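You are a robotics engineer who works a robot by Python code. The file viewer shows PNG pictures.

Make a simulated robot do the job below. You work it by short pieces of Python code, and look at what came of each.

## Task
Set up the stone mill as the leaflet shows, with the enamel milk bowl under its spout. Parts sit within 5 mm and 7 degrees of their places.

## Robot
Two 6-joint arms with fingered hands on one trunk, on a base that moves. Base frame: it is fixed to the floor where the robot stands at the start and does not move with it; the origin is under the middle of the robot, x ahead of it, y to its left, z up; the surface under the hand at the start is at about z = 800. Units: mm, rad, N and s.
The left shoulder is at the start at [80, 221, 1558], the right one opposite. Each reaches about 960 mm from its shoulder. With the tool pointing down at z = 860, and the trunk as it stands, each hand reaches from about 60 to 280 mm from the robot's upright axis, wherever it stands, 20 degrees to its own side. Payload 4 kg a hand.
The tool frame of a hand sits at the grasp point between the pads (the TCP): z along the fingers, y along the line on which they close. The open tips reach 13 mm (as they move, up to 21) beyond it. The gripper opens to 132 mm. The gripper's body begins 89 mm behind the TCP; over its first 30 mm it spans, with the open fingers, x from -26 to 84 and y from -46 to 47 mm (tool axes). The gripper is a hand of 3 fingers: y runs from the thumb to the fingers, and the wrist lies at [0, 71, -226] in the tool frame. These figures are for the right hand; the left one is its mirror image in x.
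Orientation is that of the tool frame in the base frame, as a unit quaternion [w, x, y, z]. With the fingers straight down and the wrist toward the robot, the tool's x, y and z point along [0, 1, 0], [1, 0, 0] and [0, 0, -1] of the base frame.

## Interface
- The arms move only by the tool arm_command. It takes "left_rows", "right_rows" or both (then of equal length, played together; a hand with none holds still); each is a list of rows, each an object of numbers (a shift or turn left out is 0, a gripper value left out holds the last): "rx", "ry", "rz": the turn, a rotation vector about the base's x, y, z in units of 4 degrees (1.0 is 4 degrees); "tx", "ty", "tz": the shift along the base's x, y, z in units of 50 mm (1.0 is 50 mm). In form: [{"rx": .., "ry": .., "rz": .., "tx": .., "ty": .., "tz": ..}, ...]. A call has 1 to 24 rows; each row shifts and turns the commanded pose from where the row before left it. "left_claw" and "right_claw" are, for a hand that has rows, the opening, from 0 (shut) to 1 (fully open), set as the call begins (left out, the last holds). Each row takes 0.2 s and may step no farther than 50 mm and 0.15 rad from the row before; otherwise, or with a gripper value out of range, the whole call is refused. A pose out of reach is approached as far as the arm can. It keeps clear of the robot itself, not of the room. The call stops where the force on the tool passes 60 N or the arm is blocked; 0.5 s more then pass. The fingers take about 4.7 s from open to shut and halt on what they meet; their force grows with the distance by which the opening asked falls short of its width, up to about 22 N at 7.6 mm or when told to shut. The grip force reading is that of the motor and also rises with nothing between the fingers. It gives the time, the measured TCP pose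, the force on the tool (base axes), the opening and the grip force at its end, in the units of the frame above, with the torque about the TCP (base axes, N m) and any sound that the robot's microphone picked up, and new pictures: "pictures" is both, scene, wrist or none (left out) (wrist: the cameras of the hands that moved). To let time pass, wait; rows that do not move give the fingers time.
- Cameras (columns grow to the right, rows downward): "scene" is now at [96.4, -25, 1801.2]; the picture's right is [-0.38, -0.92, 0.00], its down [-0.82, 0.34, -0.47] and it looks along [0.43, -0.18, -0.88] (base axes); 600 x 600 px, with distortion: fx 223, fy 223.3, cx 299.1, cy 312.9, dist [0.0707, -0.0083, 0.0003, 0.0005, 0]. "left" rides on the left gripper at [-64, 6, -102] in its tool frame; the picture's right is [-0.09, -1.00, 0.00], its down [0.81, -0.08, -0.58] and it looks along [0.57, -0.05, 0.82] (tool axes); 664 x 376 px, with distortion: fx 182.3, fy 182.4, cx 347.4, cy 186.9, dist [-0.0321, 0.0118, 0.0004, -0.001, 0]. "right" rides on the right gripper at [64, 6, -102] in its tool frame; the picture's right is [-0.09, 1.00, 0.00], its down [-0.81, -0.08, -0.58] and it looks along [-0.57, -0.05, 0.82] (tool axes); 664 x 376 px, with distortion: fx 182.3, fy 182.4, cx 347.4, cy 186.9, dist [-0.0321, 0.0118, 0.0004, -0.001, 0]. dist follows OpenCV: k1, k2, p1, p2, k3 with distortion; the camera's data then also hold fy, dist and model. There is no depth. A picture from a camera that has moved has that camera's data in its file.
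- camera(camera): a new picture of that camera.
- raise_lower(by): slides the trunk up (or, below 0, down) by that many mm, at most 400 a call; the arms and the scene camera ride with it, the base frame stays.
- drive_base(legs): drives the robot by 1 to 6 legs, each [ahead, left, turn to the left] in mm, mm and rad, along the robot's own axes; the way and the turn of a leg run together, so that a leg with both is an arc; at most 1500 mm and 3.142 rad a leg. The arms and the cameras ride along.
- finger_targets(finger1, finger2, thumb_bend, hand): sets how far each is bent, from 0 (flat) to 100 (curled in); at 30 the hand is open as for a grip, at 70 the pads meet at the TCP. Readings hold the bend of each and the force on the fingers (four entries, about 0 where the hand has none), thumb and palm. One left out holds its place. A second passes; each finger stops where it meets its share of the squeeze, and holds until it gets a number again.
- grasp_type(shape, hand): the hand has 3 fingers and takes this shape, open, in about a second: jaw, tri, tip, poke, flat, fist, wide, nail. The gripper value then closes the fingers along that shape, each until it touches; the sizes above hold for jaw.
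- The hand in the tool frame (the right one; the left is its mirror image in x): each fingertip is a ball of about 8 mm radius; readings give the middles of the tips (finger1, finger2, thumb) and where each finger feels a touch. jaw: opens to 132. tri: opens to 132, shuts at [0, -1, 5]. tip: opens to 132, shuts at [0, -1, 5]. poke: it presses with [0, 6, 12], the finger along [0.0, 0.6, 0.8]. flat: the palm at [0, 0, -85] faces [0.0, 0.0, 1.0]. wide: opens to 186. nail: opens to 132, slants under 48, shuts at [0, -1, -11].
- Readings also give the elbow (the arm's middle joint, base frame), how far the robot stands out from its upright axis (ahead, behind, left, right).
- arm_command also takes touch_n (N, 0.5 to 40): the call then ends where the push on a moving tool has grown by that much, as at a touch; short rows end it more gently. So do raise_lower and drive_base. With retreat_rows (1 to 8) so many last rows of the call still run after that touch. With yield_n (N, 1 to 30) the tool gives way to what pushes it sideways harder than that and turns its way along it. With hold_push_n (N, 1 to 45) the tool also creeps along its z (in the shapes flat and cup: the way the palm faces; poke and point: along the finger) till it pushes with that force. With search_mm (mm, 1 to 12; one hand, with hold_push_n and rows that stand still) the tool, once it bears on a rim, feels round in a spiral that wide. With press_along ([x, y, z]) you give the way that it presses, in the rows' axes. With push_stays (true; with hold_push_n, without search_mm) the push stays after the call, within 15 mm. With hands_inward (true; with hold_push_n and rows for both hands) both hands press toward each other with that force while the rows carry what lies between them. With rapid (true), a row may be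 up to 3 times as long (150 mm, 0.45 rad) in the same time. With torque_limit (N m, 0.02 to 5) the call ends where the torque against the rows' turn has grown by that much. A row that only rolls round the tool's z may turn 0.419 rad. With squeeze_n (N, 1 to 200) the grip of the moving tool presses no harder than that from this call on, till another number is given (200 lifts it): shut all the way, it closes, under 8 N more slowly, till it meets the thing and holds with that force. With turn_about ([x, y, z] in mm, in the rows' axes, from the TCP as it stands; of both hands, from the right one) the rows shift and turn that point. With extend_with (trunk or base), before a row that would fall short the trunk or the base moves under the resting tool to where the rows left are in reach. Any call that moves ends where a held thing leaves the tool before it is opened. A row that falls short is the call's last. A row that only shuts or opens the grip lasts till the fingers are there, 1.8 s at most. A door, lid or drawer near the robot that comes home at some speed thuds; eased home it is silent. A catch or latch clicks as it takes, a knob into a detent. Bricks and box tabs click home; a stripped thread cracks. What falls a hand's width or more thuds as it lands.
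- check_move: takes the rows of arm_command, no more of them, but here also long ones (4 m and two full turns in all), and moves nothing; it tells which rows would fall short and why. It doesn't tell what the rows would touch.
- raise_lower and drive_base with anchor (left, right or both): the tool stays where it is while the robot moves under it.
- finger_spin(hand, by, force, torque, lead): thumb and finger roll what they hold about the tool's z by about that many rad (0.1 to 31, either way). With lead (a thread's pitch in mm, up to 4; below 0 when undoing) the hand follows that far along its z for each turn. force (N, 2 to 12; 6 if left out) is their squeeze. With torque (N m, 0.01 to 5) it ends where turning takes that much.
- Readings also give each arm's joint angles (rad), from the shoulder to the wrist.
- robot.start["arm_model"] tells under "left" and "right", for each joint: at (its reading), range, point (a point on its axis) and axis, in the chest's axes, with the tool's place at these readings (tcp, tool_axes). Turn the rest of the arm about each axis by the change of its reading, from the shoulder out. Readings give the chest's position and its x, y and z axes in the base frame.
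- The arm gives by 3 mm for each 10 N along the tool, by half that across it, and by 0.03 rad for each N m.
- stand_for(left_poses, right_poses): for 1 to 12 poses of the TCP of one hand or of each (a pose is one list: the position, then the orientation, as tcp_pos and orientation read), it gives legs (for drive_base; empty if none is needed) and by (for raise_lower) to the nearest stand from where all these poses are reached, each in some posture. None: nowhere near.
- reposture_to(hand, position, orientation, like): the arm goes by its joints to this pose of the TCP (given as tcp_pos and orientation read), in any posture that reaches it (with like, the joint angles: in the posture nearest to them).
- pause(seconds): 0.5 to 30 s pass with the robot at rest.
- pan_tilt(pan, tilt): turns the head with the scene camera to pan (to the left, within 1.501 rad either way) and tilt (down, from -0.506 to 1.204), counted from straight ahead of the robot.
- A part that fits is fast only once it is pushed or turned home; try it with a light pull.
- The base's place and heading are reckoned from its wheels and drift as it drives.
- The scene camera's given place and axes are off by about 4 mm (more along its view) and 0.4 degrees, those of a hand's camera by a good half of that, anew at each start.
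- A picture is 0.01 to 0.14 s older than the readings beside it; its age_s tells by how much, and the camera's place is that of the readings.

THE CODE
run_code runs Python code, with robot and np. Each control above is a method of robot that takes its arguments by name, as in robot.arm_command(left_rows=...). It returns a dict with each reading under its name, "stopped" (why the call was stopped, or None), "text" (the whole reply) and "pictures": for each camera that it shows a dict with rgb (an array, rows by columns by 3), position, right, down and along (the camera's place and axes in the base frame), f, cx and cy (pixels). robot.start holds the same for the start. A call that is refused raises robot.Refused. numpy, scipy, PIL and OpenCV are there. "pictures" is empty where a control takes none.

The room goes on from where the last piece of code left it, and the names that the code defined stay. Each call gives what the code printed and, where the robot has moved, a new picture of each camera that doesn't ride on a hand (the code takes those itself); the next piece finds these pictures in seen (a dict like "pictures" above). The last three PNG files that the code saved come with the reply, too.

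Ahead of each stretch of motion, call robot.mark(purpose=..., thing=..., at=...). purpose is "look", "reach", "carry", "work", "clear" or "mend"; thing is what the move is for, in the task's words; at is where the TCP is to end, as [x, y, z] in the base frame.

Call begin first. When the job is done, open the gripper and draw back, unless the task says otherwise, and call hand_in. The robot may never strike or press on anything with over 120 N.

Request:
begin()

```text
The code runs in /workdir/runs/start0.
time: 0.0
left_tcp_pos: [600.8, 220.9, 943.0]
left_orientation: [0.001, 0.707, 0.707, 0.0]
left_contact_force: [-0.6, 0.1, 0.1]
left_torque: [0.0, 0.01, 0.01]
left_grip_width: 132.0
left_gripper_force: 0.0
left_shape: jaw
left_bend: [30.0, 30.0, 30.0]
left_finger forces: [0.0, 0.1, 0.1, 0.0, 0.0, 0.1]
left_fingertips: [[-11.1, 74.6, 5.0], [12.8, 74.2, 4.9], [0.1, -75.3, 4.5]]
left_joint angles: [0.0, 0.675, 0.0, 0.653, 0.0, -2.023, 0.0]
left_elbow: [343.1, 221.1, 1289.2]
right_tcp_pos: [601.1, -220.9, 941.9]
right_orientation: [0.0, 0.707, 0.707, -0.001]
right_contact_force: [-0.7, 0.3, 0.6]
right_torque: [-0.03, -0.02, 0.01]
right_grip_width: 132.1
right_gripper_force: 0.0
right_shape: jaw
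right_bend: [30.0, 30.0, 30.0]
right_finger forces: [0.1, 0.0, 0.0, 0.1, 0.1, 0.0]
right_fingertips: [[11.7, 73.7, 4.5], [-12.4, 73.4, 5.4], [-0.1, -75.0, 4.1]]
right_joint angles: [0.0, 0.677, 0.0, 0.651, 0.0, -2.023, 0.0]
right_elbow: [345.2, -218.7, 1290.6]
trunk travel left (down, up): [-811.0, 29.0]
robot x, y, heading: [1.0, -5.9, -0.005]
stands out: [726.0, 290.0, 292.0, 293.0]
chest position: [6.1, -0.7, 1558.9]
chest axes: [[1.0, 0.0, -0.0036], [0.0, 1.0, 0.0], [0.0036, 0.0, 1.0]]
head pan, tilt: [-0.394, 1.082]
at 0 s; pictures: scene
```

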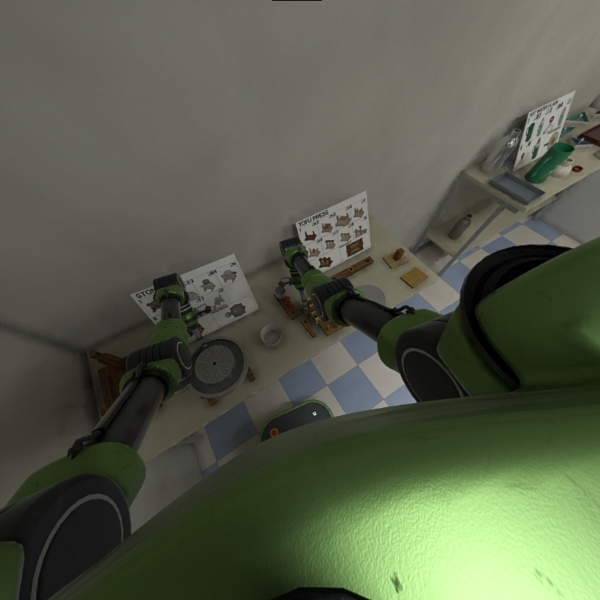

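```python
from PIL import Image
import cv2
print(robot.start.keys())
print(robot.start['arm_model'])
P={}
for c in ['scene','left','right']:
    r=robot.camera(camera=c)
    p=r['pictures'][c]; P[c]=p
    print(c,{k:v for k,v in p.items() if k!='rgb'})
    im=Image.fromarray(p['rgb'])
    if c=='scene':
        im=im.crop((60,160,460,460)).resize((1600,1200),Image.LANCZOS)
    else: im=im.resize((1328,752),Image.LANCZOS)
    im.save(c+'.png')
```

```text
dict_keys(['stopped', 'text', 'time', 'left_tcp_pos', 'left_orientation', 'left_contact_force', 'left_torque', 'left_grip_width', 'left_gripper_force', 'left_shape', 'left_bend', 'left_finger forces', 'left_fingertips', 'left_joint angles', 'left_elbow', 'right_tcp_pos', 'right_orientation', 'right_contact_force', 'right_torque', 'right_grip_width', 'right_gripper_force', 'right_shape', 'right_bend', 'right_finger forces', 'right_fingertips', 'right_joint angles', 'right_elbow', 'trunk travel left (down, up)', 'robot x, y, heading', 'stands out', 'chest position', 'chest axes', 'head pan, tilt', 'pictures', 'arm_model'])
{'left': {'at': [0.0, 0.67509, 0.0, 0.65345, 0.00017, -2.02353, 0.00035], 'range': [[-1.8675, 1.8675], [-1.15192, 2.16421], [0.0, 0.0], [0.03491, 2.56563], [-2.86234, 2.86234], [-2.00713, 2.00713], [-3.00197, 3.00197]], 'point': [[74.0, 220.9, 104.0], [74.4, 220.8, 0.4], [145.0, 220.9, -87.2], [339.4, 220.9, -267.6], [436.7, 220.9, -330.4], [662.7, 220.9, -385.4], [618.1, 220.9, -439.3]], 'axis': [[-0.0036, 0.0, 1.0], [0.0, -1.0, 0.0], [0.0, 0.0, 0.0], [0.0, -1.0, 0.0], [-0.9717, 0.0, 0.2364], [0.0001, -1.0, 0.0002], [0.6376, 0.0002, 0.7704]], 'slides': [False, False, False, False, False, False, False], 'tcp': [593.6, 220.8, -611.4], 'tool_axes': [[-0.0003, 1.0, 0.0], [1.0, 0.0003, 0.0068], [0.0068, 0.0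, -1.0]]}, 'right': {'at': [0.0, 0.67649, 0.0, 0.65136, 0.0, -2.02353, 0.0], 'range': [[-1.8675, 1.8675], [-1.15192, 2.16421], [0.0, 0.0], [0.03491, 2.56563], [-2.86234, 2.86234], [-2.00713, 2.00713], [-3.00197, 3.00197]], 'point': [[74.0, -220.8, 104.0], [74.4, -220.8, 0.4], [145.2, -220.8, -87.1], [339.7, -220.8, -267.3], [437.0, -220.8, -330.1], [663.0, -220.8, -385.3], [618.3, -220.8, -439.1]], 'axis': [[0.0036, 0.0, -1.0], [0.0, -1.0, 0.0], [0.0, 0.0, 0.0], [0.0, -1.0, 0.0], [0.9715, 0.0, -0.2371], [0.0, -1.0, 0.0001], [-0.6382, -0.0001, -0.7699]], 'slides': [False, False, False, False, False, False, False], 'tcp': [593.6, -220.8, -611.3], 'tool_axes': [[0.0, 1.0, -0.0001], [1.0, 0.0, 0.006], [0.006, -0.0001, -1.0]]}}
scene {'position': array([  96.4,  -25. , 1801.2]), 'right': array([-0.3845, -0.9231,  0.0014]), 'down': array([-0.8164,  0.3394, -0.4672]), 'along': array([ 0.4308, -0.1808, -0.8841]), 'f': 223.0, 'cx': 299.1, 'cy': 312.9, 'fy': 223.3, 'dist': array([ 0.0707, -0.0083,  0.0003,  0.0005,  0.    ]), 'model': 'radial', 'age_s': 0.031}
left {'position': array([ 606.3,  155.4, 1043.8]), 'right': array([-9.957e-01, -9.260e-02,  9.000e-04]), 'down': array([-0.0753,  0.815 ,  0.5746]), 'along': array([-0.0539,  0.5719, -0.8185]), 'f': 182.3, 'cx': 347.4, 'cy': 186.9, 'fy': 182.4, 'dist': array([-0.0321,  0.0118,  0.0004, -0.001 ,  0.    ]), 'model': 'radial', 'age_s': 0.036}
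right {'position': array([ 606.9, -156.8, 1044. ]), 'right': array([ 0.9957, -0.0927, -0.0017]), 'down': array([-0.0748, -0.8145,  0.5752]), 'along': array([-0.0547, -0.5727, -0.818 ]), 'f': 182.3, 'cx': 347.4, 'cy': 186.9, 'fy': 182.4, 'dist': array([-0.0321,  0.0118,  0.0004, -0.001 ,  0.    ]), 'model': 'radial', 'age_s': 0.044}
at 0 s; pictures: scene.png, left.png, right.png
```

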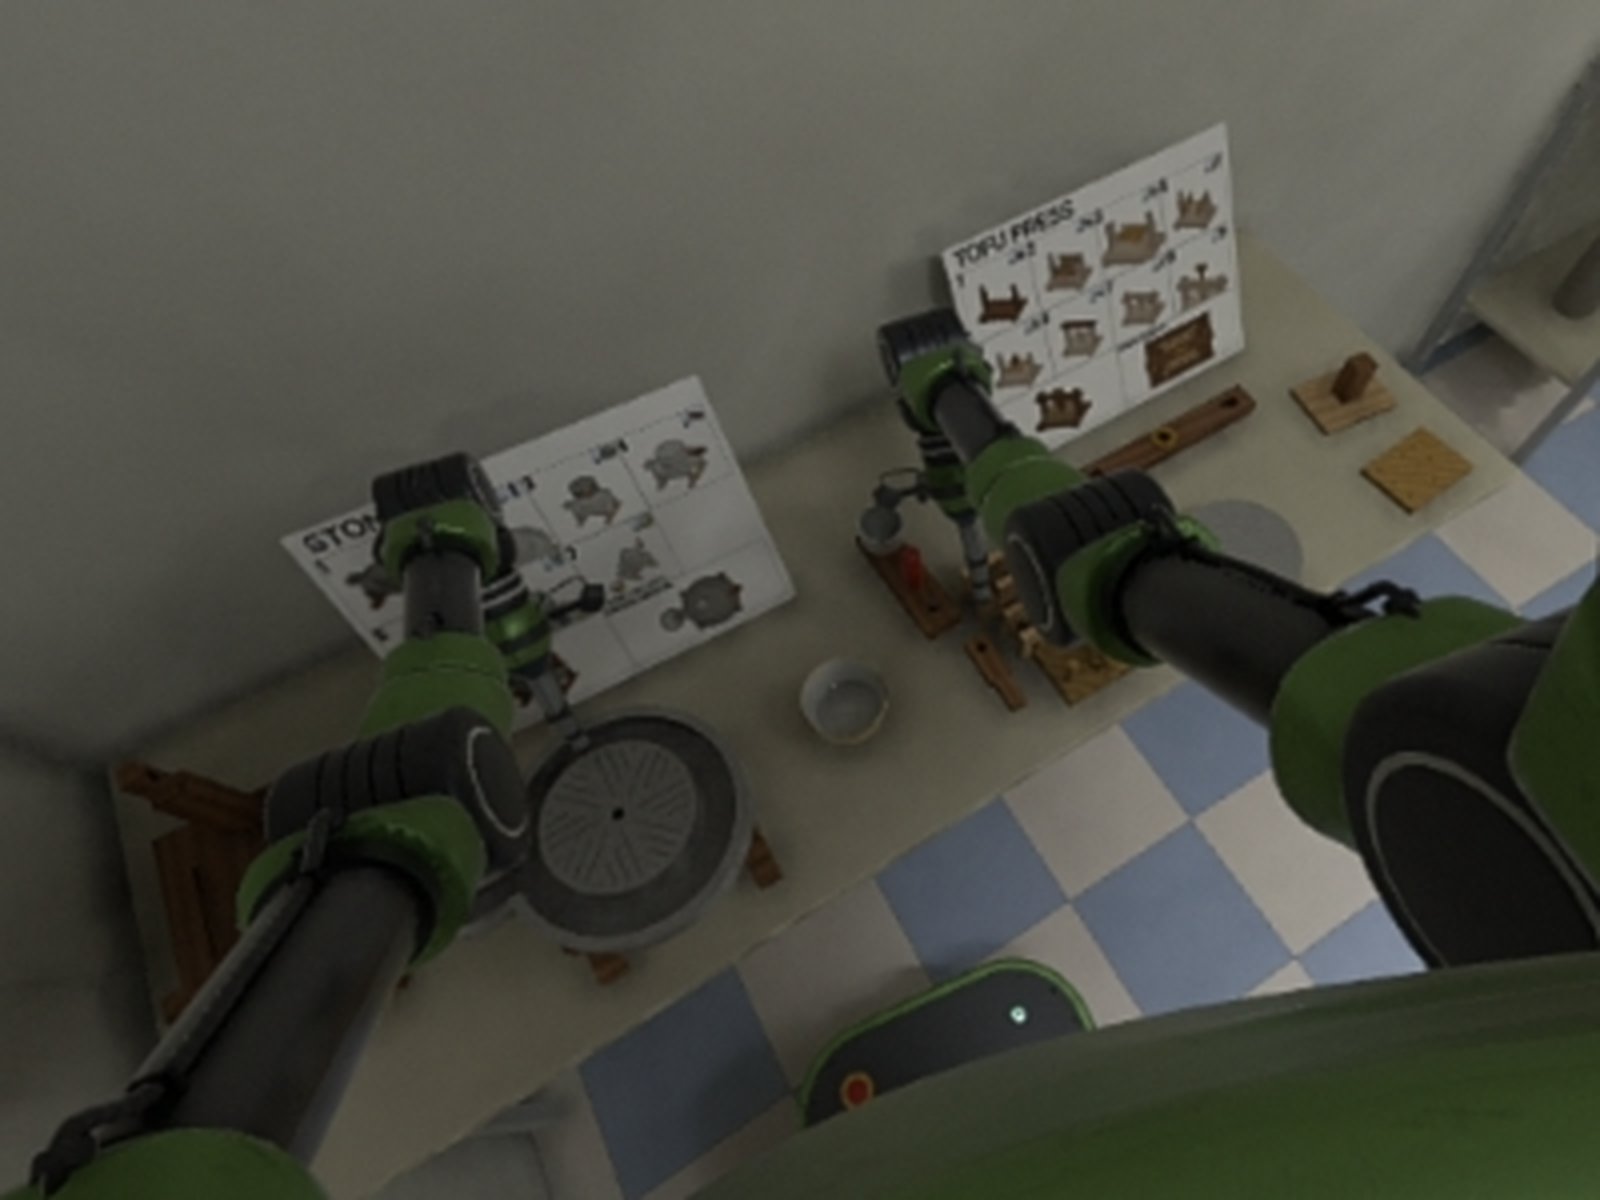

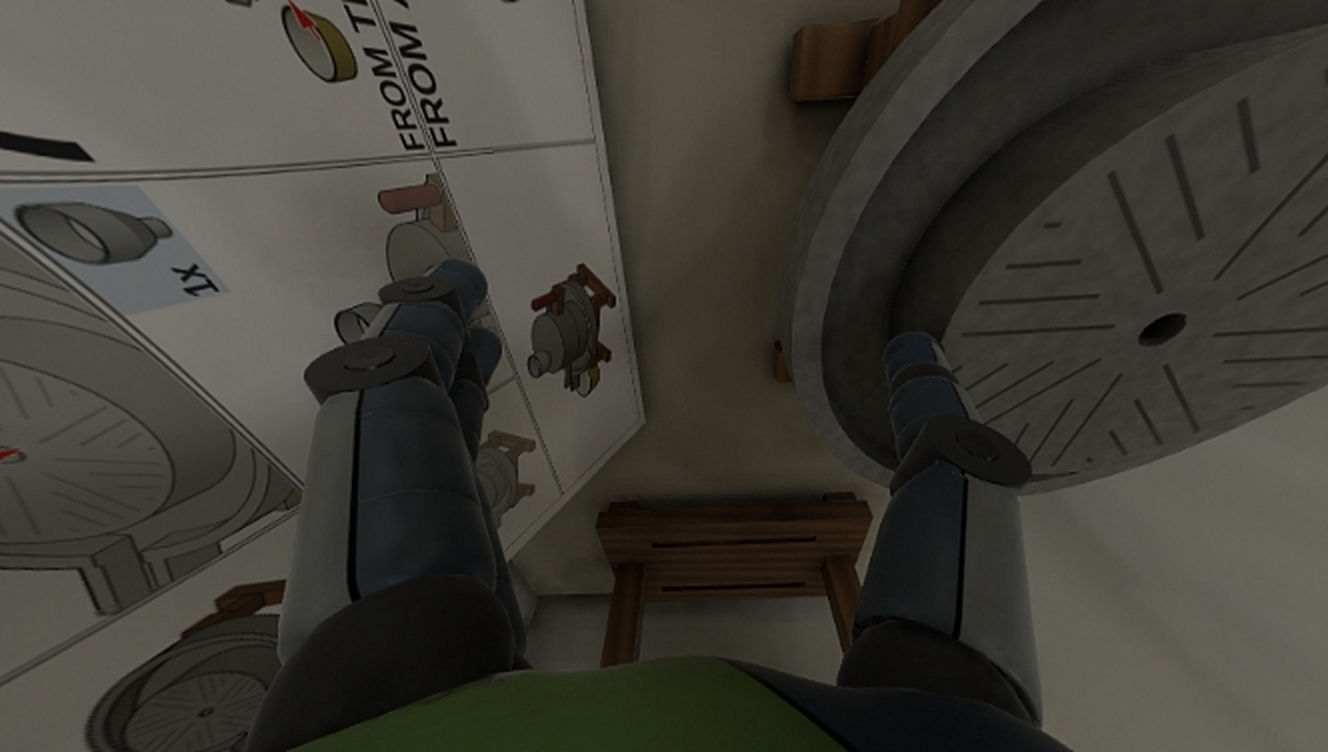

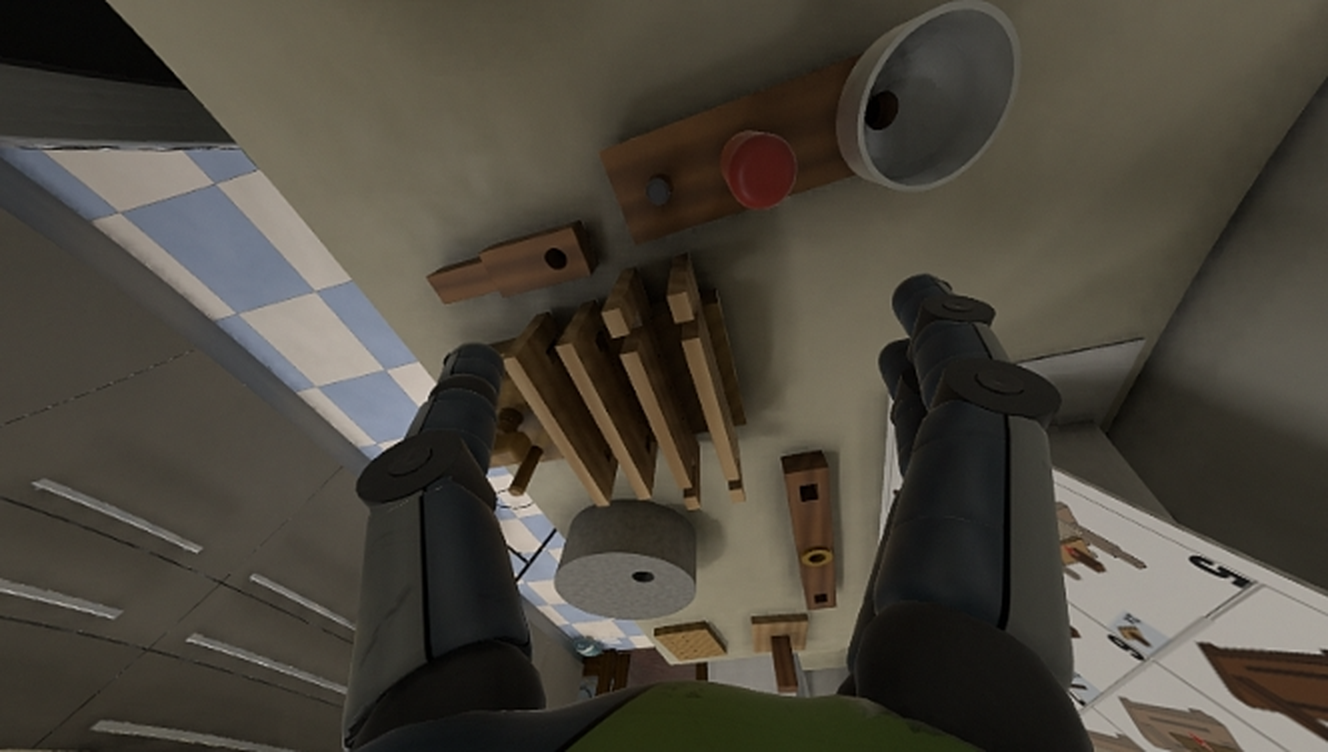

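```python
from scipy.spatial.transform import Rotation as Rot
def Kof(p): return np.array([[p['f'],0,p['cx']],[0,p.get('fy',p['f']),p['cy']],[0,0,1.]])
def Rof(p): return np.array([p['right'],p['down'],p['along']],float)
def proj(p,X):
    X=np.asarray(X,float); sh=X.shape[:-1]
    c=(X.reshape(-1,3)-p['position'])@Rof(p).T
    z=np.maximum(c[:,2],1e-3); x=c[:,0]/z; y=c[:,1]/z
    k1,k2,p1,p2,k3=p['dist']; r2=x*x+y*y
    bad=(c[:,2]<=1e-3)|(r2>(5.0 if p['f']<200 else 4.3))
    d=1+k1*r2+k2*r2*r2+k3*r2**3
    xd=x*d+2*p1*x*y+p2*(r2+2*x*x); yd=y*d+p1*(r2+2*y*y)+2*p2*x*y
    uv=np.stack([p['f']*xd+p['cx'],p['fy']*yd+p['cy']],-1); uv[bad]=-1e4
    return uv.reshape(sh+(2,))
def ray(p,u,v):
    xd=(u-p['cx'])/p['f']; yd=(v-p['cy'])/p['fy']; k1,k2,p1,p2,k3=p['dist']
    from scipy.optimize import fsolve
    def F(q):
        x,y=q; r2=x*x+y*y; d=1+k1*r2+k2*r2*r2
        return [x*d+2*p1*x*y+p2*(r2+2*x*x)-xd, y*d+p1*(r2+2*y*y)+2*p2*x*y-yd]
    x,y=fsolve(F,[xd,yd])
    d=Rof(p).T@np.array([x,y,1.]); return d/np.linalg.norm(d)
def onz(p,u,v,z):
    d=ray(p,u,v); return p['position']+d*(z-p['position'][2])/d[2]
def tri(obs):
    A=np.zeros((3,3));b=np.zeros(3)
    for p,u,v in obs:
        d=ray(p,u,v);M=np.eye(3)-np.outer(d,d);A+=M;b+=M@p['position']
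    X=np.linalg.solve(A,b)
    return X,[np.round(proj(p,X)-[u,v],1) for p,u,v in obs]
def plane_img(p,O,U,V,w,h,s):
    a,b=np.meshgrid(np.arange(int(w*s))/s,np.arange(int(h*s))/s)
    X=np.array(O)+a[...,None]*np.array(U)+b[...,None]*np.array(V)
    uv=proj(p,X).astype(np.float32)
    return cv2.remap(p['rgb'],uv[...,0],uv[...,1],cv2.INTER_CUBIC)
def gam(a,g=0.65): return (255*(a/255.)**g).astype(np.uint8)
def top(p,z,x0,x1,y0,y1,s,grid=50,name=None):
    # up = +x, left = +y
    im=gam(plane_img(p,[x1,y1,z],[0,-1,0],[-1,0,0],y1-y0,x1-x0,s)).copy()
    if grid:
        for x in range(int(np.ceil(x0/grid))*grid,int(x1)+1,grid):
            r=int((x1-x)*s); cv2.putText(im,str(x),(2,r+4),0,0.45,(255,255,0),1)
            for y in range(int(np.ceil(y0/grid))*grid,int(y1)+1,grid):
                c=int((y1-y)*s); cv2.drawMarker(im,(c,r),(0,255,255),0,7,1)
        for y in range(int(np.ceil(y0/grid))*grid,int(y1)+1,grid):
            cv2.putText(im,str(y),(int((y1-y)*s)-14,12),0,0.4,(255,255,0),1)
    if name: Image.fromarray(im).save(name)
    return im
def crop(p,u0,v0,u1,v1,s,name,g=0.65,grid=0):
    im=gam(cv2.resize(p['rgb'][v0:v1,u0:u1],None,fx=s,fy=s,interpolation=cv2.INTER_CUBIC),g).copy()
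    if grid:
        for u in range((u0//grid+1)*grid,u1,grid):
            c=int((u-u0+.5)*s); cv2.line(im,(c,0),(c,8),(255,255,0),1); cv2.putText(im,str(u),(c-12,20),0,0.4,(255,255,0),1)
        for v in range((v0//grid+1)*grid,v1,grid):
            r=int((v-v0+.5)*s); cv2.line(im,(0,r),(8,r),(255,255,0),1); cv2.putText(im,str(v),(10,r+4),0,0.4,(255,255,0),1)
    Image.fromarray(im).save(name)
def shot(c,n=6):
    ps=[robot.camera(camera=c)['pictures'][c] for i in range(n)]
    p=dict(ps[-1]); p['rgb']=np.mean([q['rgb'] for q in ps],0).round().astype(np.uint8); return p
np.set_printoptions(precision=3,suppress=True)
S0=shot('scene');L0=shot('left');R0=shot('right')
top(S0,800,250,900,-900,750,1.0,100,'top.png')
crop(L0,0,0,664,376,2.4,'l.png')
crop(R0,0,0,664,376,2.4,'r.png')
```

```text
at 0 s; pictures: top.png, l.png, r.png
```

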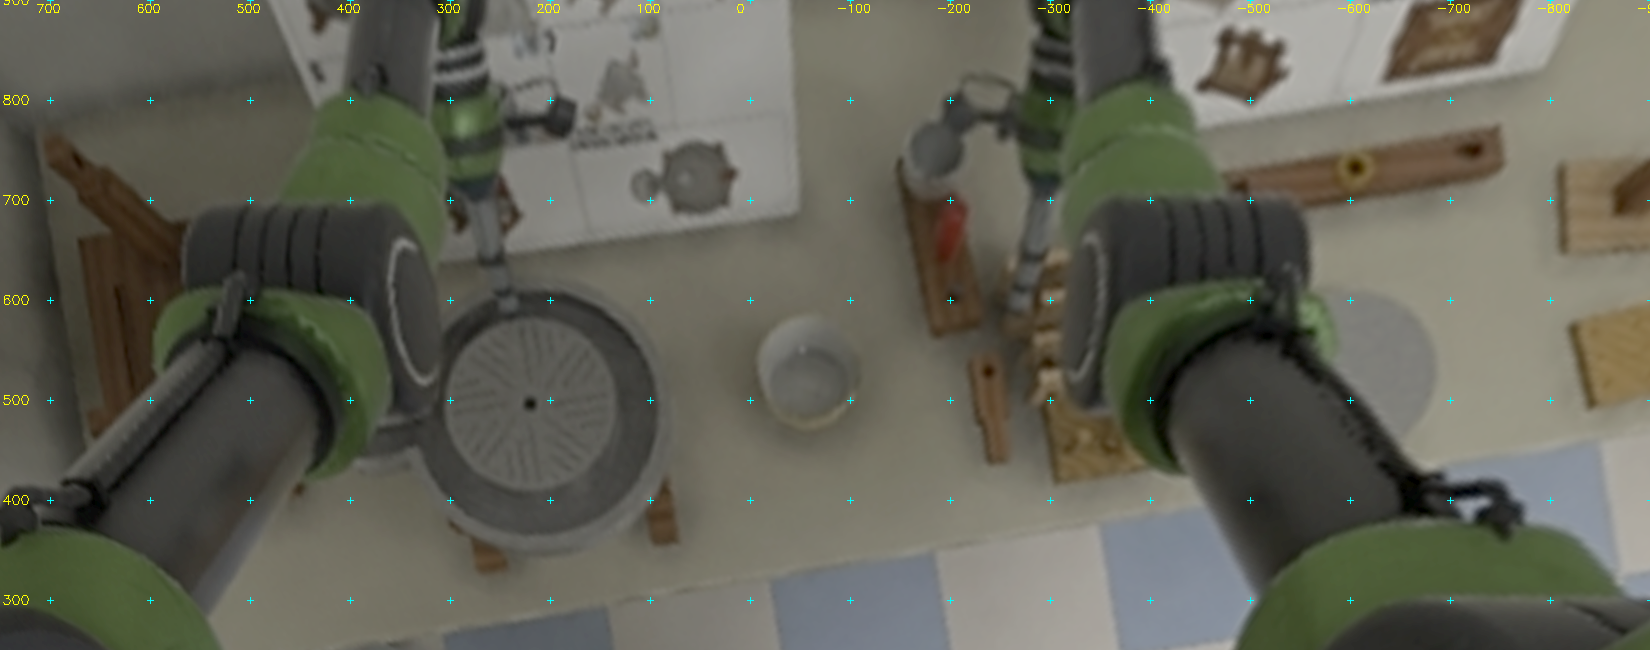

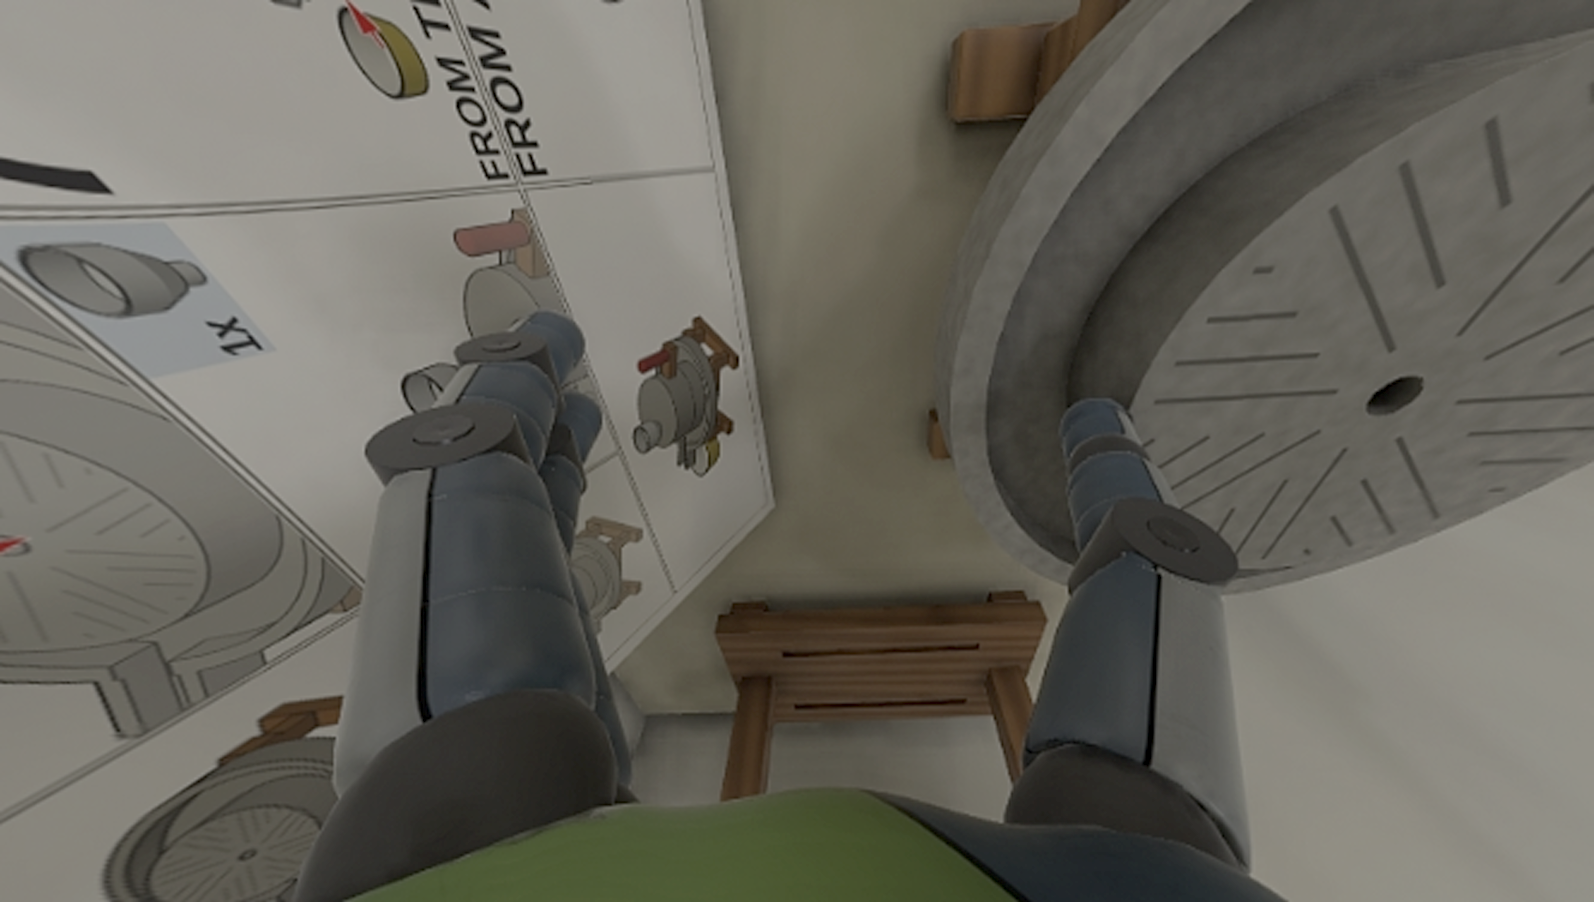

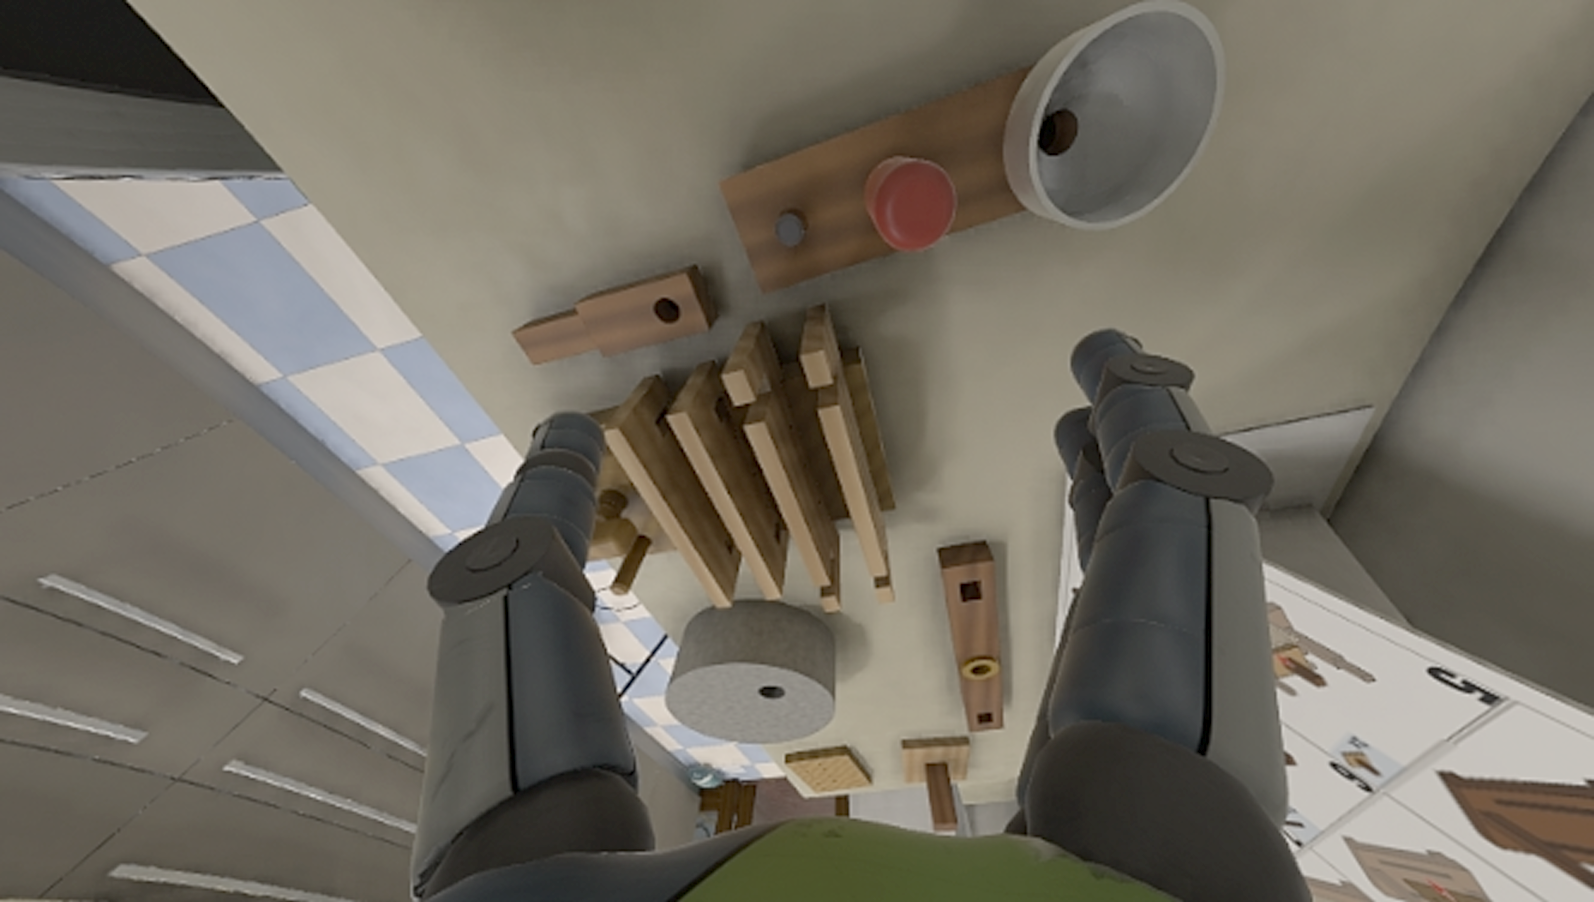

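```python
BL=onz(L0,322.5,210,800); BR=onz(S0,258.4,308.4,800)
print(BL,BR,onz(L0,292,0,800),np.linalg.norm(BL-BR))
U=(BR-BL)/np.linalg.norm(BR-BL)
for B,(u,v) in [(BL,(129.8,294.6)),(BR,(233.9,253.9))]:
    d=ray(S0,u,v); t=(B-S0['position'])@U/(d@U); print(S0['position']+t*d)
print('bed hole',tri([(S0,60+618/4-.4,160+813/4-.4),(L0,1395/2.4-.3,395/2.4-.3)]))
print('arm hole',tri([(S0,60+981/4-.4,160+648/4-.4),(R0,667/2.4-.3,310/2.4-.3)]))
print('beam ring',tri([(S0,60+1163/4-.4,160+436/4-.4),(R0,980/2.4-.3,668/2.4-.3)]))
print('hopper',tri([(S0,60+880/4-.4,160+523/4-.4),(R0,1120/2.4-.3,120/2.4-.3)]))
crop(S0,250,230,440,360,8,'s.png',grid=10)
crop(S0,120,240,290,420,7,'s2.png',grid=10)
```

```text
[630.04  380.248 800.   ] [688.288 -47.315 800.   ] [663.453 111.905 800.   ] 431.51314874395223
[ 807.755  404.459 1025.407]
[ 835.331  -27.283 1055.84 ]
bed hole (array([443.726, 192.007, 935.55 ]), [array([-1.4,  0.3]), array([ 4.8, -7.6])])
arm hole (array([ 516.126, -224.669,  824.943]), [array([-1.3,  0.7]), array([1.7, 6.1])])
beam ring (array([ 714.285, -590.146,  821.568]), [array([0.2, 0.9]), array([2. , 1.2])])
hopper (array([ 649.87 , -158.93 ,  957.998]), [array([-0.5, -0.4]), array([-8. ,  5.9])])
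at 0 s; pictures: s.png, s2.png
```

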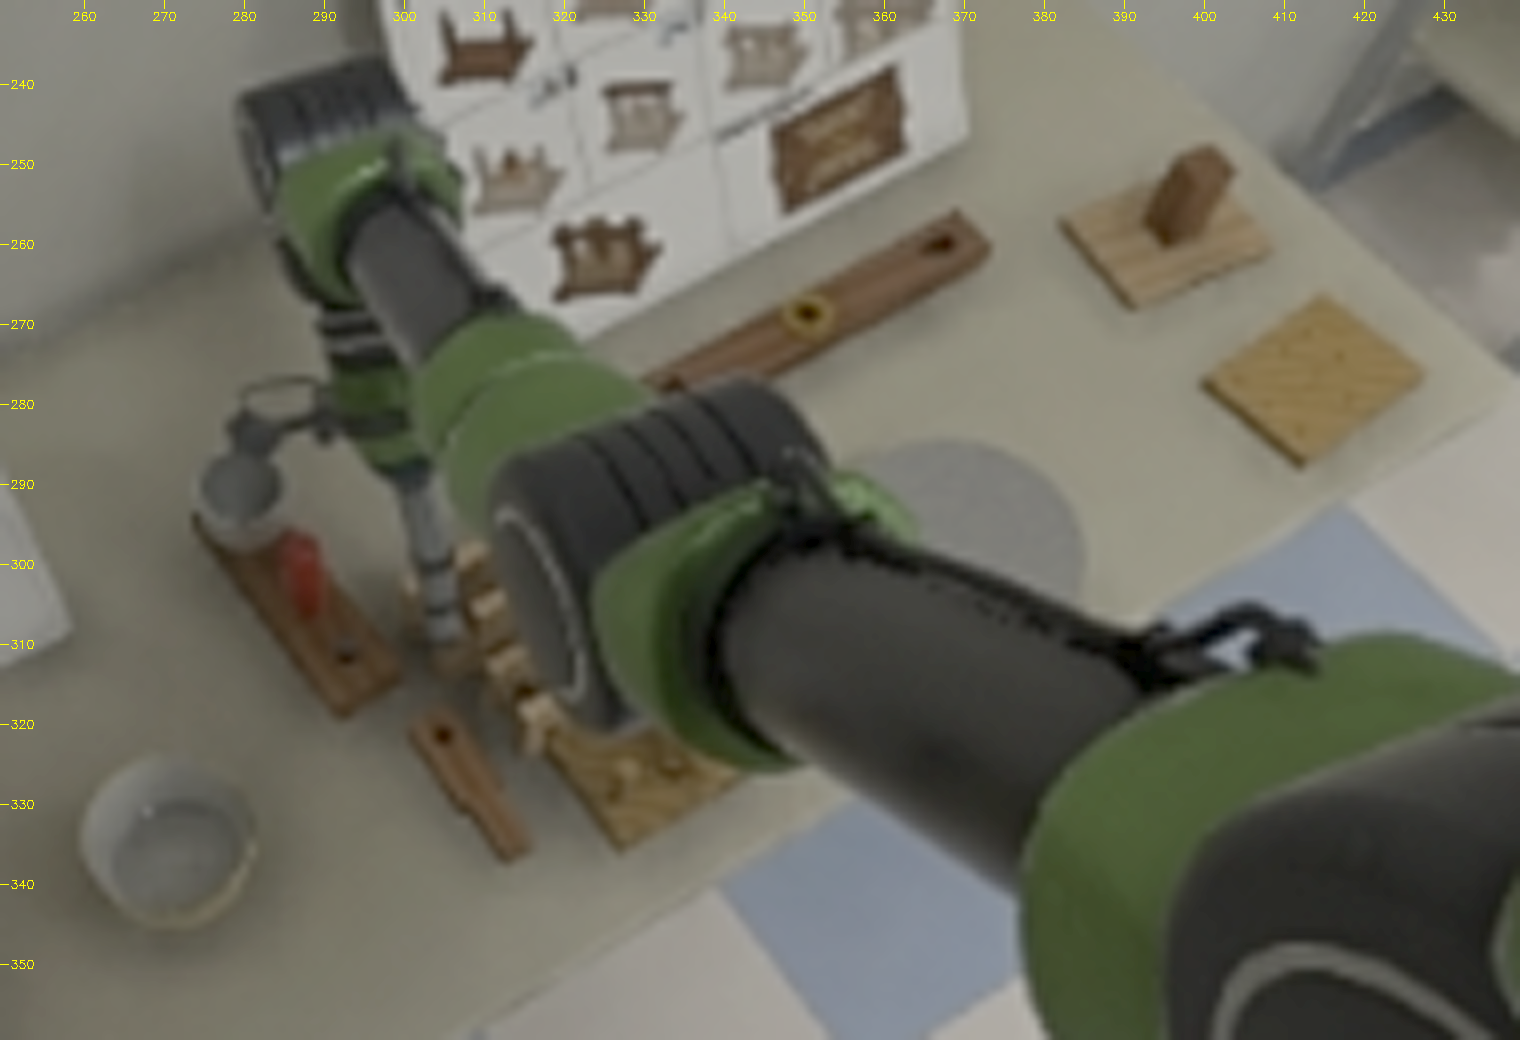

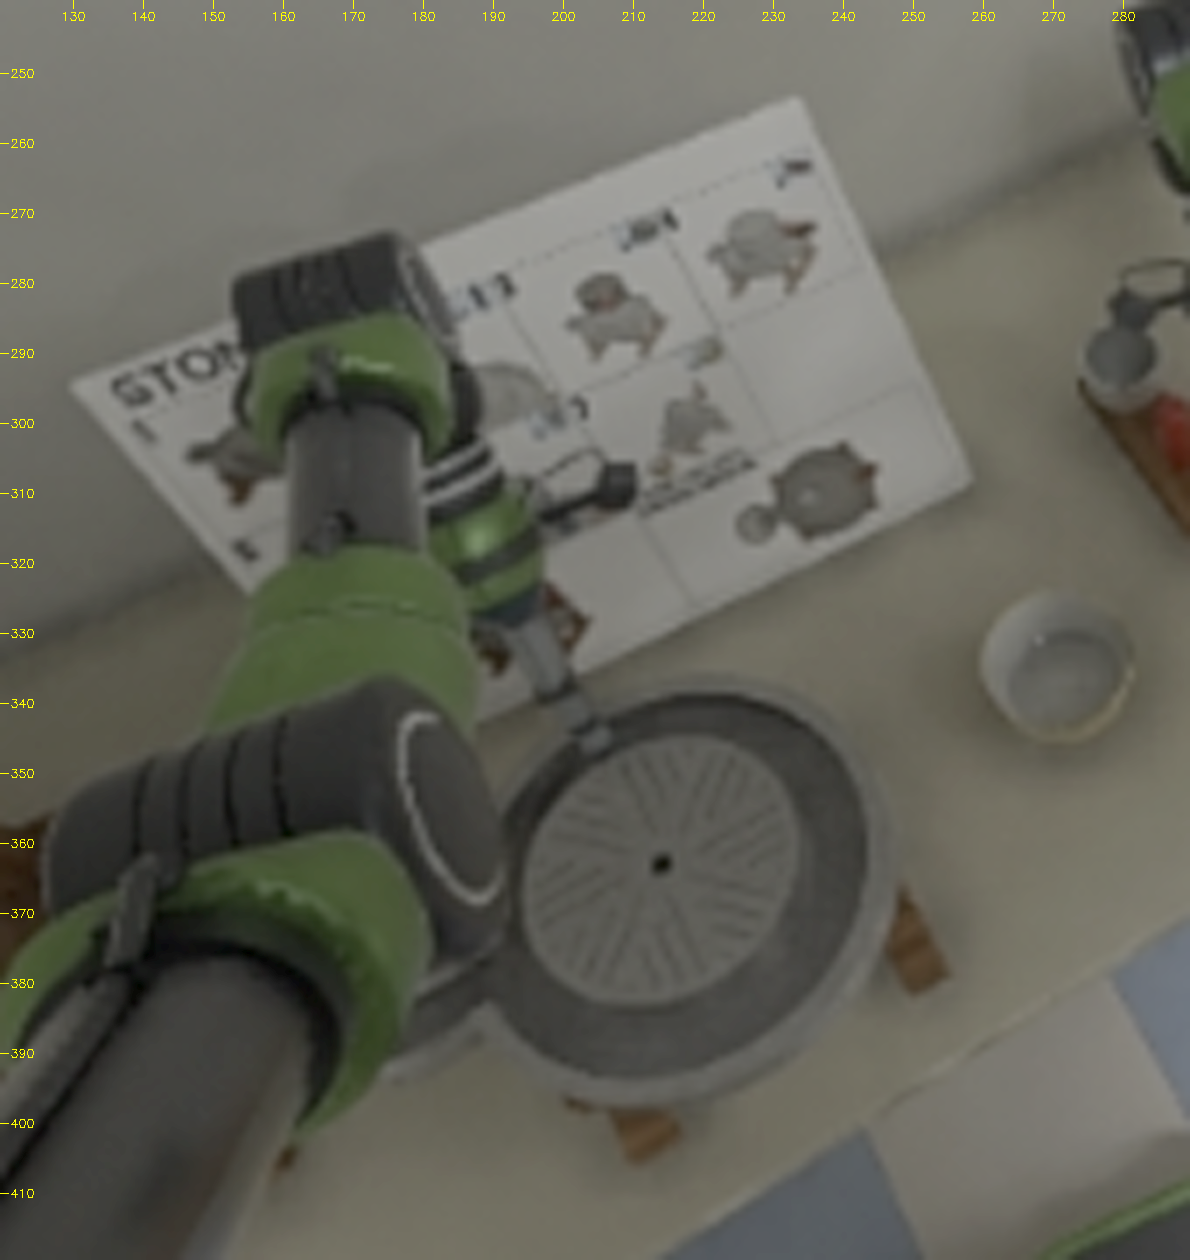

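```python
from scipy.spatial.transform import Slerp
from scipy.interpolate import PchipInterpolator
ST=dict(robot.start)
def upd(r):
    ST.update({k:v for k,v in r.items() if k!='pictures'}); return r
def q2R(q): return Rot.from_quat([q[1],q[2],q[3],q[0]])
def R2q(R):
    q=R.as_quat(); return [float(q[3]),float(q[0]),float(q[1]),float(q[2])]
def pose(h): return np.array(ST[h+'_tcp_pos'],float), q2R(ST[h+'_orientation'])
def unit(v): v=np.array(v,float); return v/np.linalg.norm(v)
def RYZ(y,z):
    z=unit(z); y=np.array(y,float); y=unit(y-z*(y@z)); return Rot.from_matrix(np.array([np.cross(y,z),y,z]).T)
def Rdown(yaw,pitch=0):
    return Rot.from_euler('z',yaw,degrees=True)*Rot.from_euler('y',-pitch,degrees=True)*RYZ([1,0,0],[0,0,-1])
def mkrow(dp,dr=(0,0,0)):
    dr=np.degrees(dr)/4; dp=np.array(dp)/50
    return dict(tx=float(dp[0]),ty=float(dp[1]),tz=float(dp[2]),rx=float(dr[0]),ry=float(dr[1]),rz=float(dr[2]))
def plan(h,wps,v=40,w=0.13,n=None,blend=30,start=None):
    p0,R0_=start if start else pose(h)
    ps=[p0];Rs=[R0_]
    for p,R in wps: ps.append(np.array(p,float)); Rs.append(R if R is not None else Rs[-1])
    d=[max(np.linalg.norm(ps[i+1]-ps[i])/v,(Rs[i+1]*Rs[i].inv()).magnitude()/w,1e-3) for i in range(len(ps)-1)]
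    s=np.r_[0,np.cumsum(d)]; ps=np.array(ps); sl=Slerp(s,Rot.concatenate(Rs))
    if n is None: n=int(np.ceil(s[-1]+1.2))
    wt=np.ones(n)
    if n>=3: wt[0]=0.5; wt[-1]=0.4
    t=np.r_[0,np.cumsum(wt)]/wt.sum()*s[-1]; t[-1]=s[-1]
    def at(x):
        b=min(blend/v,x,s[-1]-x); xs=np.linspace(x-b,x+b,15)
        return np.array([np.interp(xs,s,ps[:,k]).mean() for k in range(3)])
    Pp=[at(x) for x in t]; RR=sl(np.clip(t,0,s[-1]))
    return [mkrow(Pp[i+1]-Pp[i],(RR[i+1]*RR[i].inv()).as_rotvec()) for i in range(n)]
def rep(h):
    p,R=pose(h); M=R.as_matrix()
    print('t',ST['time'],'stop:',ST['stopped'],h,p,'y',M[:,1],'z',M[:,2],'\n  F',ST[h+'_contact_force'],'T',ST[h+'_torque'],'w',ST[h+'_grip_width'],'gf',ST[h+'_gripper_force'],'ff',ST[h+'_finger forces'],'\n  q',ST[h+'_joint angles'],'tips',ST[h+'_fingertips'])
    for l in ST['text'].split('\n'):
        if 'sound' in l.lower() or 'heard' in l.lower() or 'touch' in l.lower() or 'search' in l.lower(): print('  >>',l)
def run(h,rows,claw=None,**kw):
    k=int(np.ceil(len(rows)/24)); m=int(np.ceil(len(rows)/k))
    for i in range(0,len(rows),m):
        a={h+'_rows':rows[i:i+m]}
        if claw is not None and i==0: a[h+'_claw']=claw
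        r=upd(robot.arm_command(**a,**kw))
        if r['stopped']: break
    rep(h); return r
def chk(h,rows):
    print(robot.check_move(**{h+'_rows':rows})['text'])
def chkw(h,wps):
    p,R=pose(h); rows=[]
    for q,S in wps:
        S=R if S is None else S; q=np.array(q,float)
        rows.append(mkrow(q-p,(S*R.inv()).as_rotvec())); p,R=q,S
    chk(h,rows)
CAM={}
for h,p in (('left',L0),('right',R0)):
    t,R=pose(h); CAM[h]=(R.inv().apply(p['position']-t), R.inv().as_matrix()@Rof(p).T); print(CAM[h])
def campose(h,pos,target,down):
    a=unit(np.array(target,float)-pos); d=np.array(down,float); d=unit(d-a*(d@a)); r=np.cross(d,a)
    R=Rot.from_matrix(np.array([r,d,a]).T@CAM[h][1].T); return np.array(pos)-R.apply(CAM[h][0]),R
pv,Rv=campose('left',np.array([578,172,1075.]),[735,193,915],-U)
print(pv,Rv.as_matrix(),pv+Rv.apply([0,-75,4]),pv+Rv.apply([0,75,4]),pv+Rv.apply([0,71,-226]))
rows=plan('left',[([603,221,990],None),(pv,Rv)],blend=15);print(len(rows));chk('left',rows)
```

```text
(array([ -65.643,    5.643, -100.699]), array([[-0.093,  0.814,  0.573],
       [-0.996, -0.074, -0.055],
       [-0.002, -0.576,  0.818]]))
(array([  63.956,    5.656, -102.199]), array([[-0.093, -0.815, -0.572],
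       [ 0.996, -0.076, -0.054],
       [ 0.   , -0.574,  0.819]]))
[662.893 179.206 990.015] [[ 0.356  0.673  0.649]
 [ 0.869  0.017 -0.494]
 [-0.343  0.74  -0.579]] [615.036 175.986 932.219] [ 715.938  178.472 1043.181] [ 564.048  292.057 1173.349]
10
left hand would fall short: row 1, 2 (row 1: joint 5 at its end (1 is at the shoulder); short by 19.0 mm and 0.0 rad; another posture of the arm reaches the last pose; with extend_with the robot looks for a place from which the rows are in reach)
left fingertips at the last pose, as now bent (base frame): [[709.0, 168.0, 1047.0], [718.0, 188.0, 1038.0], [613.0, 176.0, 933.0]]
at 0 s; pictures: scene
```

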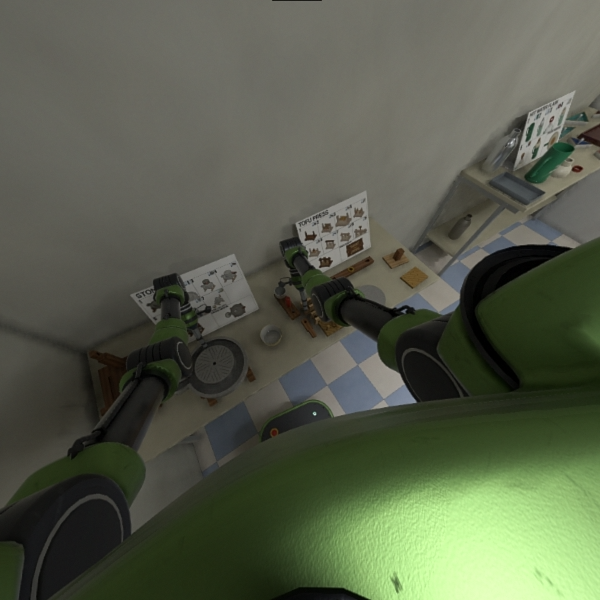

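```python
from scipy.optimize import least_squares
AM=robot.start['arm_model']
def chest():
    return np.array(ST['chest position'],float), np.array(ST['chest axes'],float).T
def fk(h,q,ch=None,pts=False):
    m=AM[h]; R=np.eye(3); t=np.zeros(3); J=[]
    for i in range(7):
        a=np.array(m['axis'][i]); p=np.array(m['point'][i]); J.append(R@p+t)
        if np.linalg.norm(a)<.5: continue
        Ri=cv2.Rodrigues(unit(a)*(q[i]-m['at'][i]))[0]
        t=t+R@(p-Ri@p); R=R@Ri
    c,C=ch if ch else chest()
    P_=c+C@(R@np.array(m['tcp'])+t); M=C@R@np.array(m['tool_axes']).T
    if pts: return [c+C@j for j in J]
    return P_,M
IDX=[0,1,3,4,5,6]
def ik(h,p,R,q0=None,ch=None):
    m=AM[h]; rg=np.array(m['range'])[IDX]; q0=np.array(ST[h+'_joint angles'] if q0 is None else q0,float)
    Mt=R.as_matrix()
    def f(x):
        q=np.zeros(7);q[IDX]=x; P_,M=fk(h,q,ch); return np.r_[P_-p,200*(M-Mt).ravel()]
    s=least_squares(f,np.clip(q0[IDX],rg[:,0]+1e-3,rg[:,1]-1e-3),bounds=(rg[:,0],rg[:,1]),max_nfev=60)
    q=np.zeros(7);q[IDX]=s.x; return q,round(float(np.linalg.norm(s.fun)),1)
def sim(h,rows,ch=None,q0=None,start=None,every=1):
    p,R=start if start else pose(h); q=q0
    for i,r in enumerate(rows):
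        p=p+50*np.array([r['tx'],r['ty'],r['tz']]); R=Rot.from_rotvec(np.radians(4*np.array([r['rx'],r['ry'],r['rz']])))*R
        q,e=ik(h,p,R,q,ch)
        if i%every==0 or i==len(rows)-1 or e>2: print(i,p.round(),q.round(2),e)
    return q
print(fk('left',ST['left_joint angles']))
rows=plan('left',[([622,216,982],Rdown(-3,17)),(pv,Rv)],blend=20);print(len(rows));chk('left',rows);sim('left',rows)
```

```text
(array([597.408, 220.108, 945.166]), array([[ 0.   ,  1.   ,  0.003],
       [ 1.   , -0.   , -0.   ],
       [-0.   ,  0.003, -1.   ]]))
10
left hand would fall short: row 1, 2, 3 (row 1: joint 5 at its end (1 is at the shoulder); short by 8.0 mm and 0.052 rad; another posture of the arm reaches the last pose; with extend_with the robot looks for a place from which the rows are in reach)
left fingertips at the last pose, as now bent (base frame): [[709.0, 168.0, 1047.0], [718.0, 189.0, 1039.0], [613.0, 176.0, 933.0]]
0 [605. 220. 950.] [-0.    0.65  0.    0.71 -0.   -2.01 -0.01] 3.7
1 [613. 218. 965.] [-0.    0.55  0.    0.93 -0.01 -2.01 -0.03] 8.3
2 [621. 216. 979.] [-0.01  0.47  0.    1.13 -0.02 -2.01 -0.05] 3.3
3 [628. 211. 983.] [ 0.01  0.42  0.    1.22  0.03 -1.97 -0.1 ] 0.0
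4 [634. 205. 984.] [ 0.04  0.39  0.    1.27  0.09 -1.9  -0.16] 0.0
5 [641. 199. 986.] [ 0.06  0.36  0.    1.3   0.15 -1.83 -0.23] 0.0
6 [647. 193. 987.] [ 0.09  0.33  0.    1.31  0.22 -1.75 -0.3 ] 0.0
7 [654. 187. 988.] [ 0.11  0.31  0.    1.3   0.29 -1.67 -0.38] 0.0
8 [660. 182. 990.] [ 0.14  0.3   0.    1.28  0.37 -1.59 -0.46] 0.0
9 [663. 179. 990.] [ 0.15  0.3   0.    1.27  0.41 -1.56 -0.5 ] 0.0
at 0 s; pictures: scene
```

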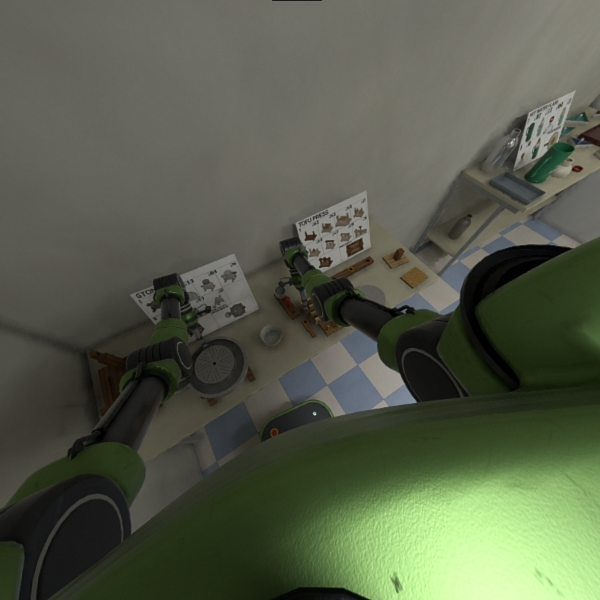

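```python
rows=plan('left',[([632,215,977],Rdown(-3,22)),(pv,Rv)],blend=20);sim('left',rows)
robot.mark(purpose='look',thing='stone mill leaflet',at=pv.tolist())
run('left',rows)
L1=shot('left',10)
crop(L1,0,0,664,376,2.4,'l.png')
V=unit(np.array([835.3,-27.3,1055.8])-BR+np.array([807.8,404.5,1025.4])-BL)
im=plane_img(L1,BL+V*310-U*20,U,-V,470,330,3.4);Image.fromarray(gam(im)).save('leaf.png')
```

```text
0 [606. 220. 948.] [-0.    0.65  0.    0.72 -0.   -2.01 -0.01] 1.6
1 [615. 218. 959.] [-0.    0.55  0.    0.94 -0.01 -2.01 -0.02] 1.4
2 [625. 216. 969.] [-0.01  0.47  0.    1.1  -0.01 -1.98 -0.04] 0.0
3 [633. 213. 977.] [-0.    0.41  0.    1.21 -0.   -1.92 -0.06] 0.0
4 [639. 207. 980.] [ 0.02  0.38  0.    1.26  0.06 -1.86 -0.13] 0.0
5 [644. 201. 982.] [ 0.05  0.35  0.    1.29  0.13 -1.8  -0.2 ] 0.0
6 [650. 194. 984.] [ 0.08  0.33  0.    1.31  0.2  -1.73 -0.28] 0.0
7 [655. 188. 987.] [ 0.11  0.31  0.    1.3   0.28 -1.66 -0.37] 0.0
8 [661. 182. 989.] [ 0.14  0.3   0.    1.28  0.37 -1.59 -0.46] 0.0
9 [663. 179. 990.] [ 0.15  0.3   0.    1.27  0.41 -1.56 -0.5 ] 0.0
t 0.8 stop: None left [602.5 221.1 942.4] y [1.    0.    0.017] z [ 0.017  0.    -1.   ] 
  F [0.0, 0.7, -0.7] T [0.02, -0.01, 0.0] w 132.0 gf 0.0 ff [0.0, 0.1, 0.0, 0.0, 0.0, 0.0] 
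  q [0.0, 0.66, 0.0, 0.686, 0.0, -2.023, 0.002] tips [[-11.1, 74.6, 5.0], [12.8, 74.2, 4.9], [0.1, -75.3, 4.5]]
at 1 s; pictures: scene, l.png, leaf.png
```

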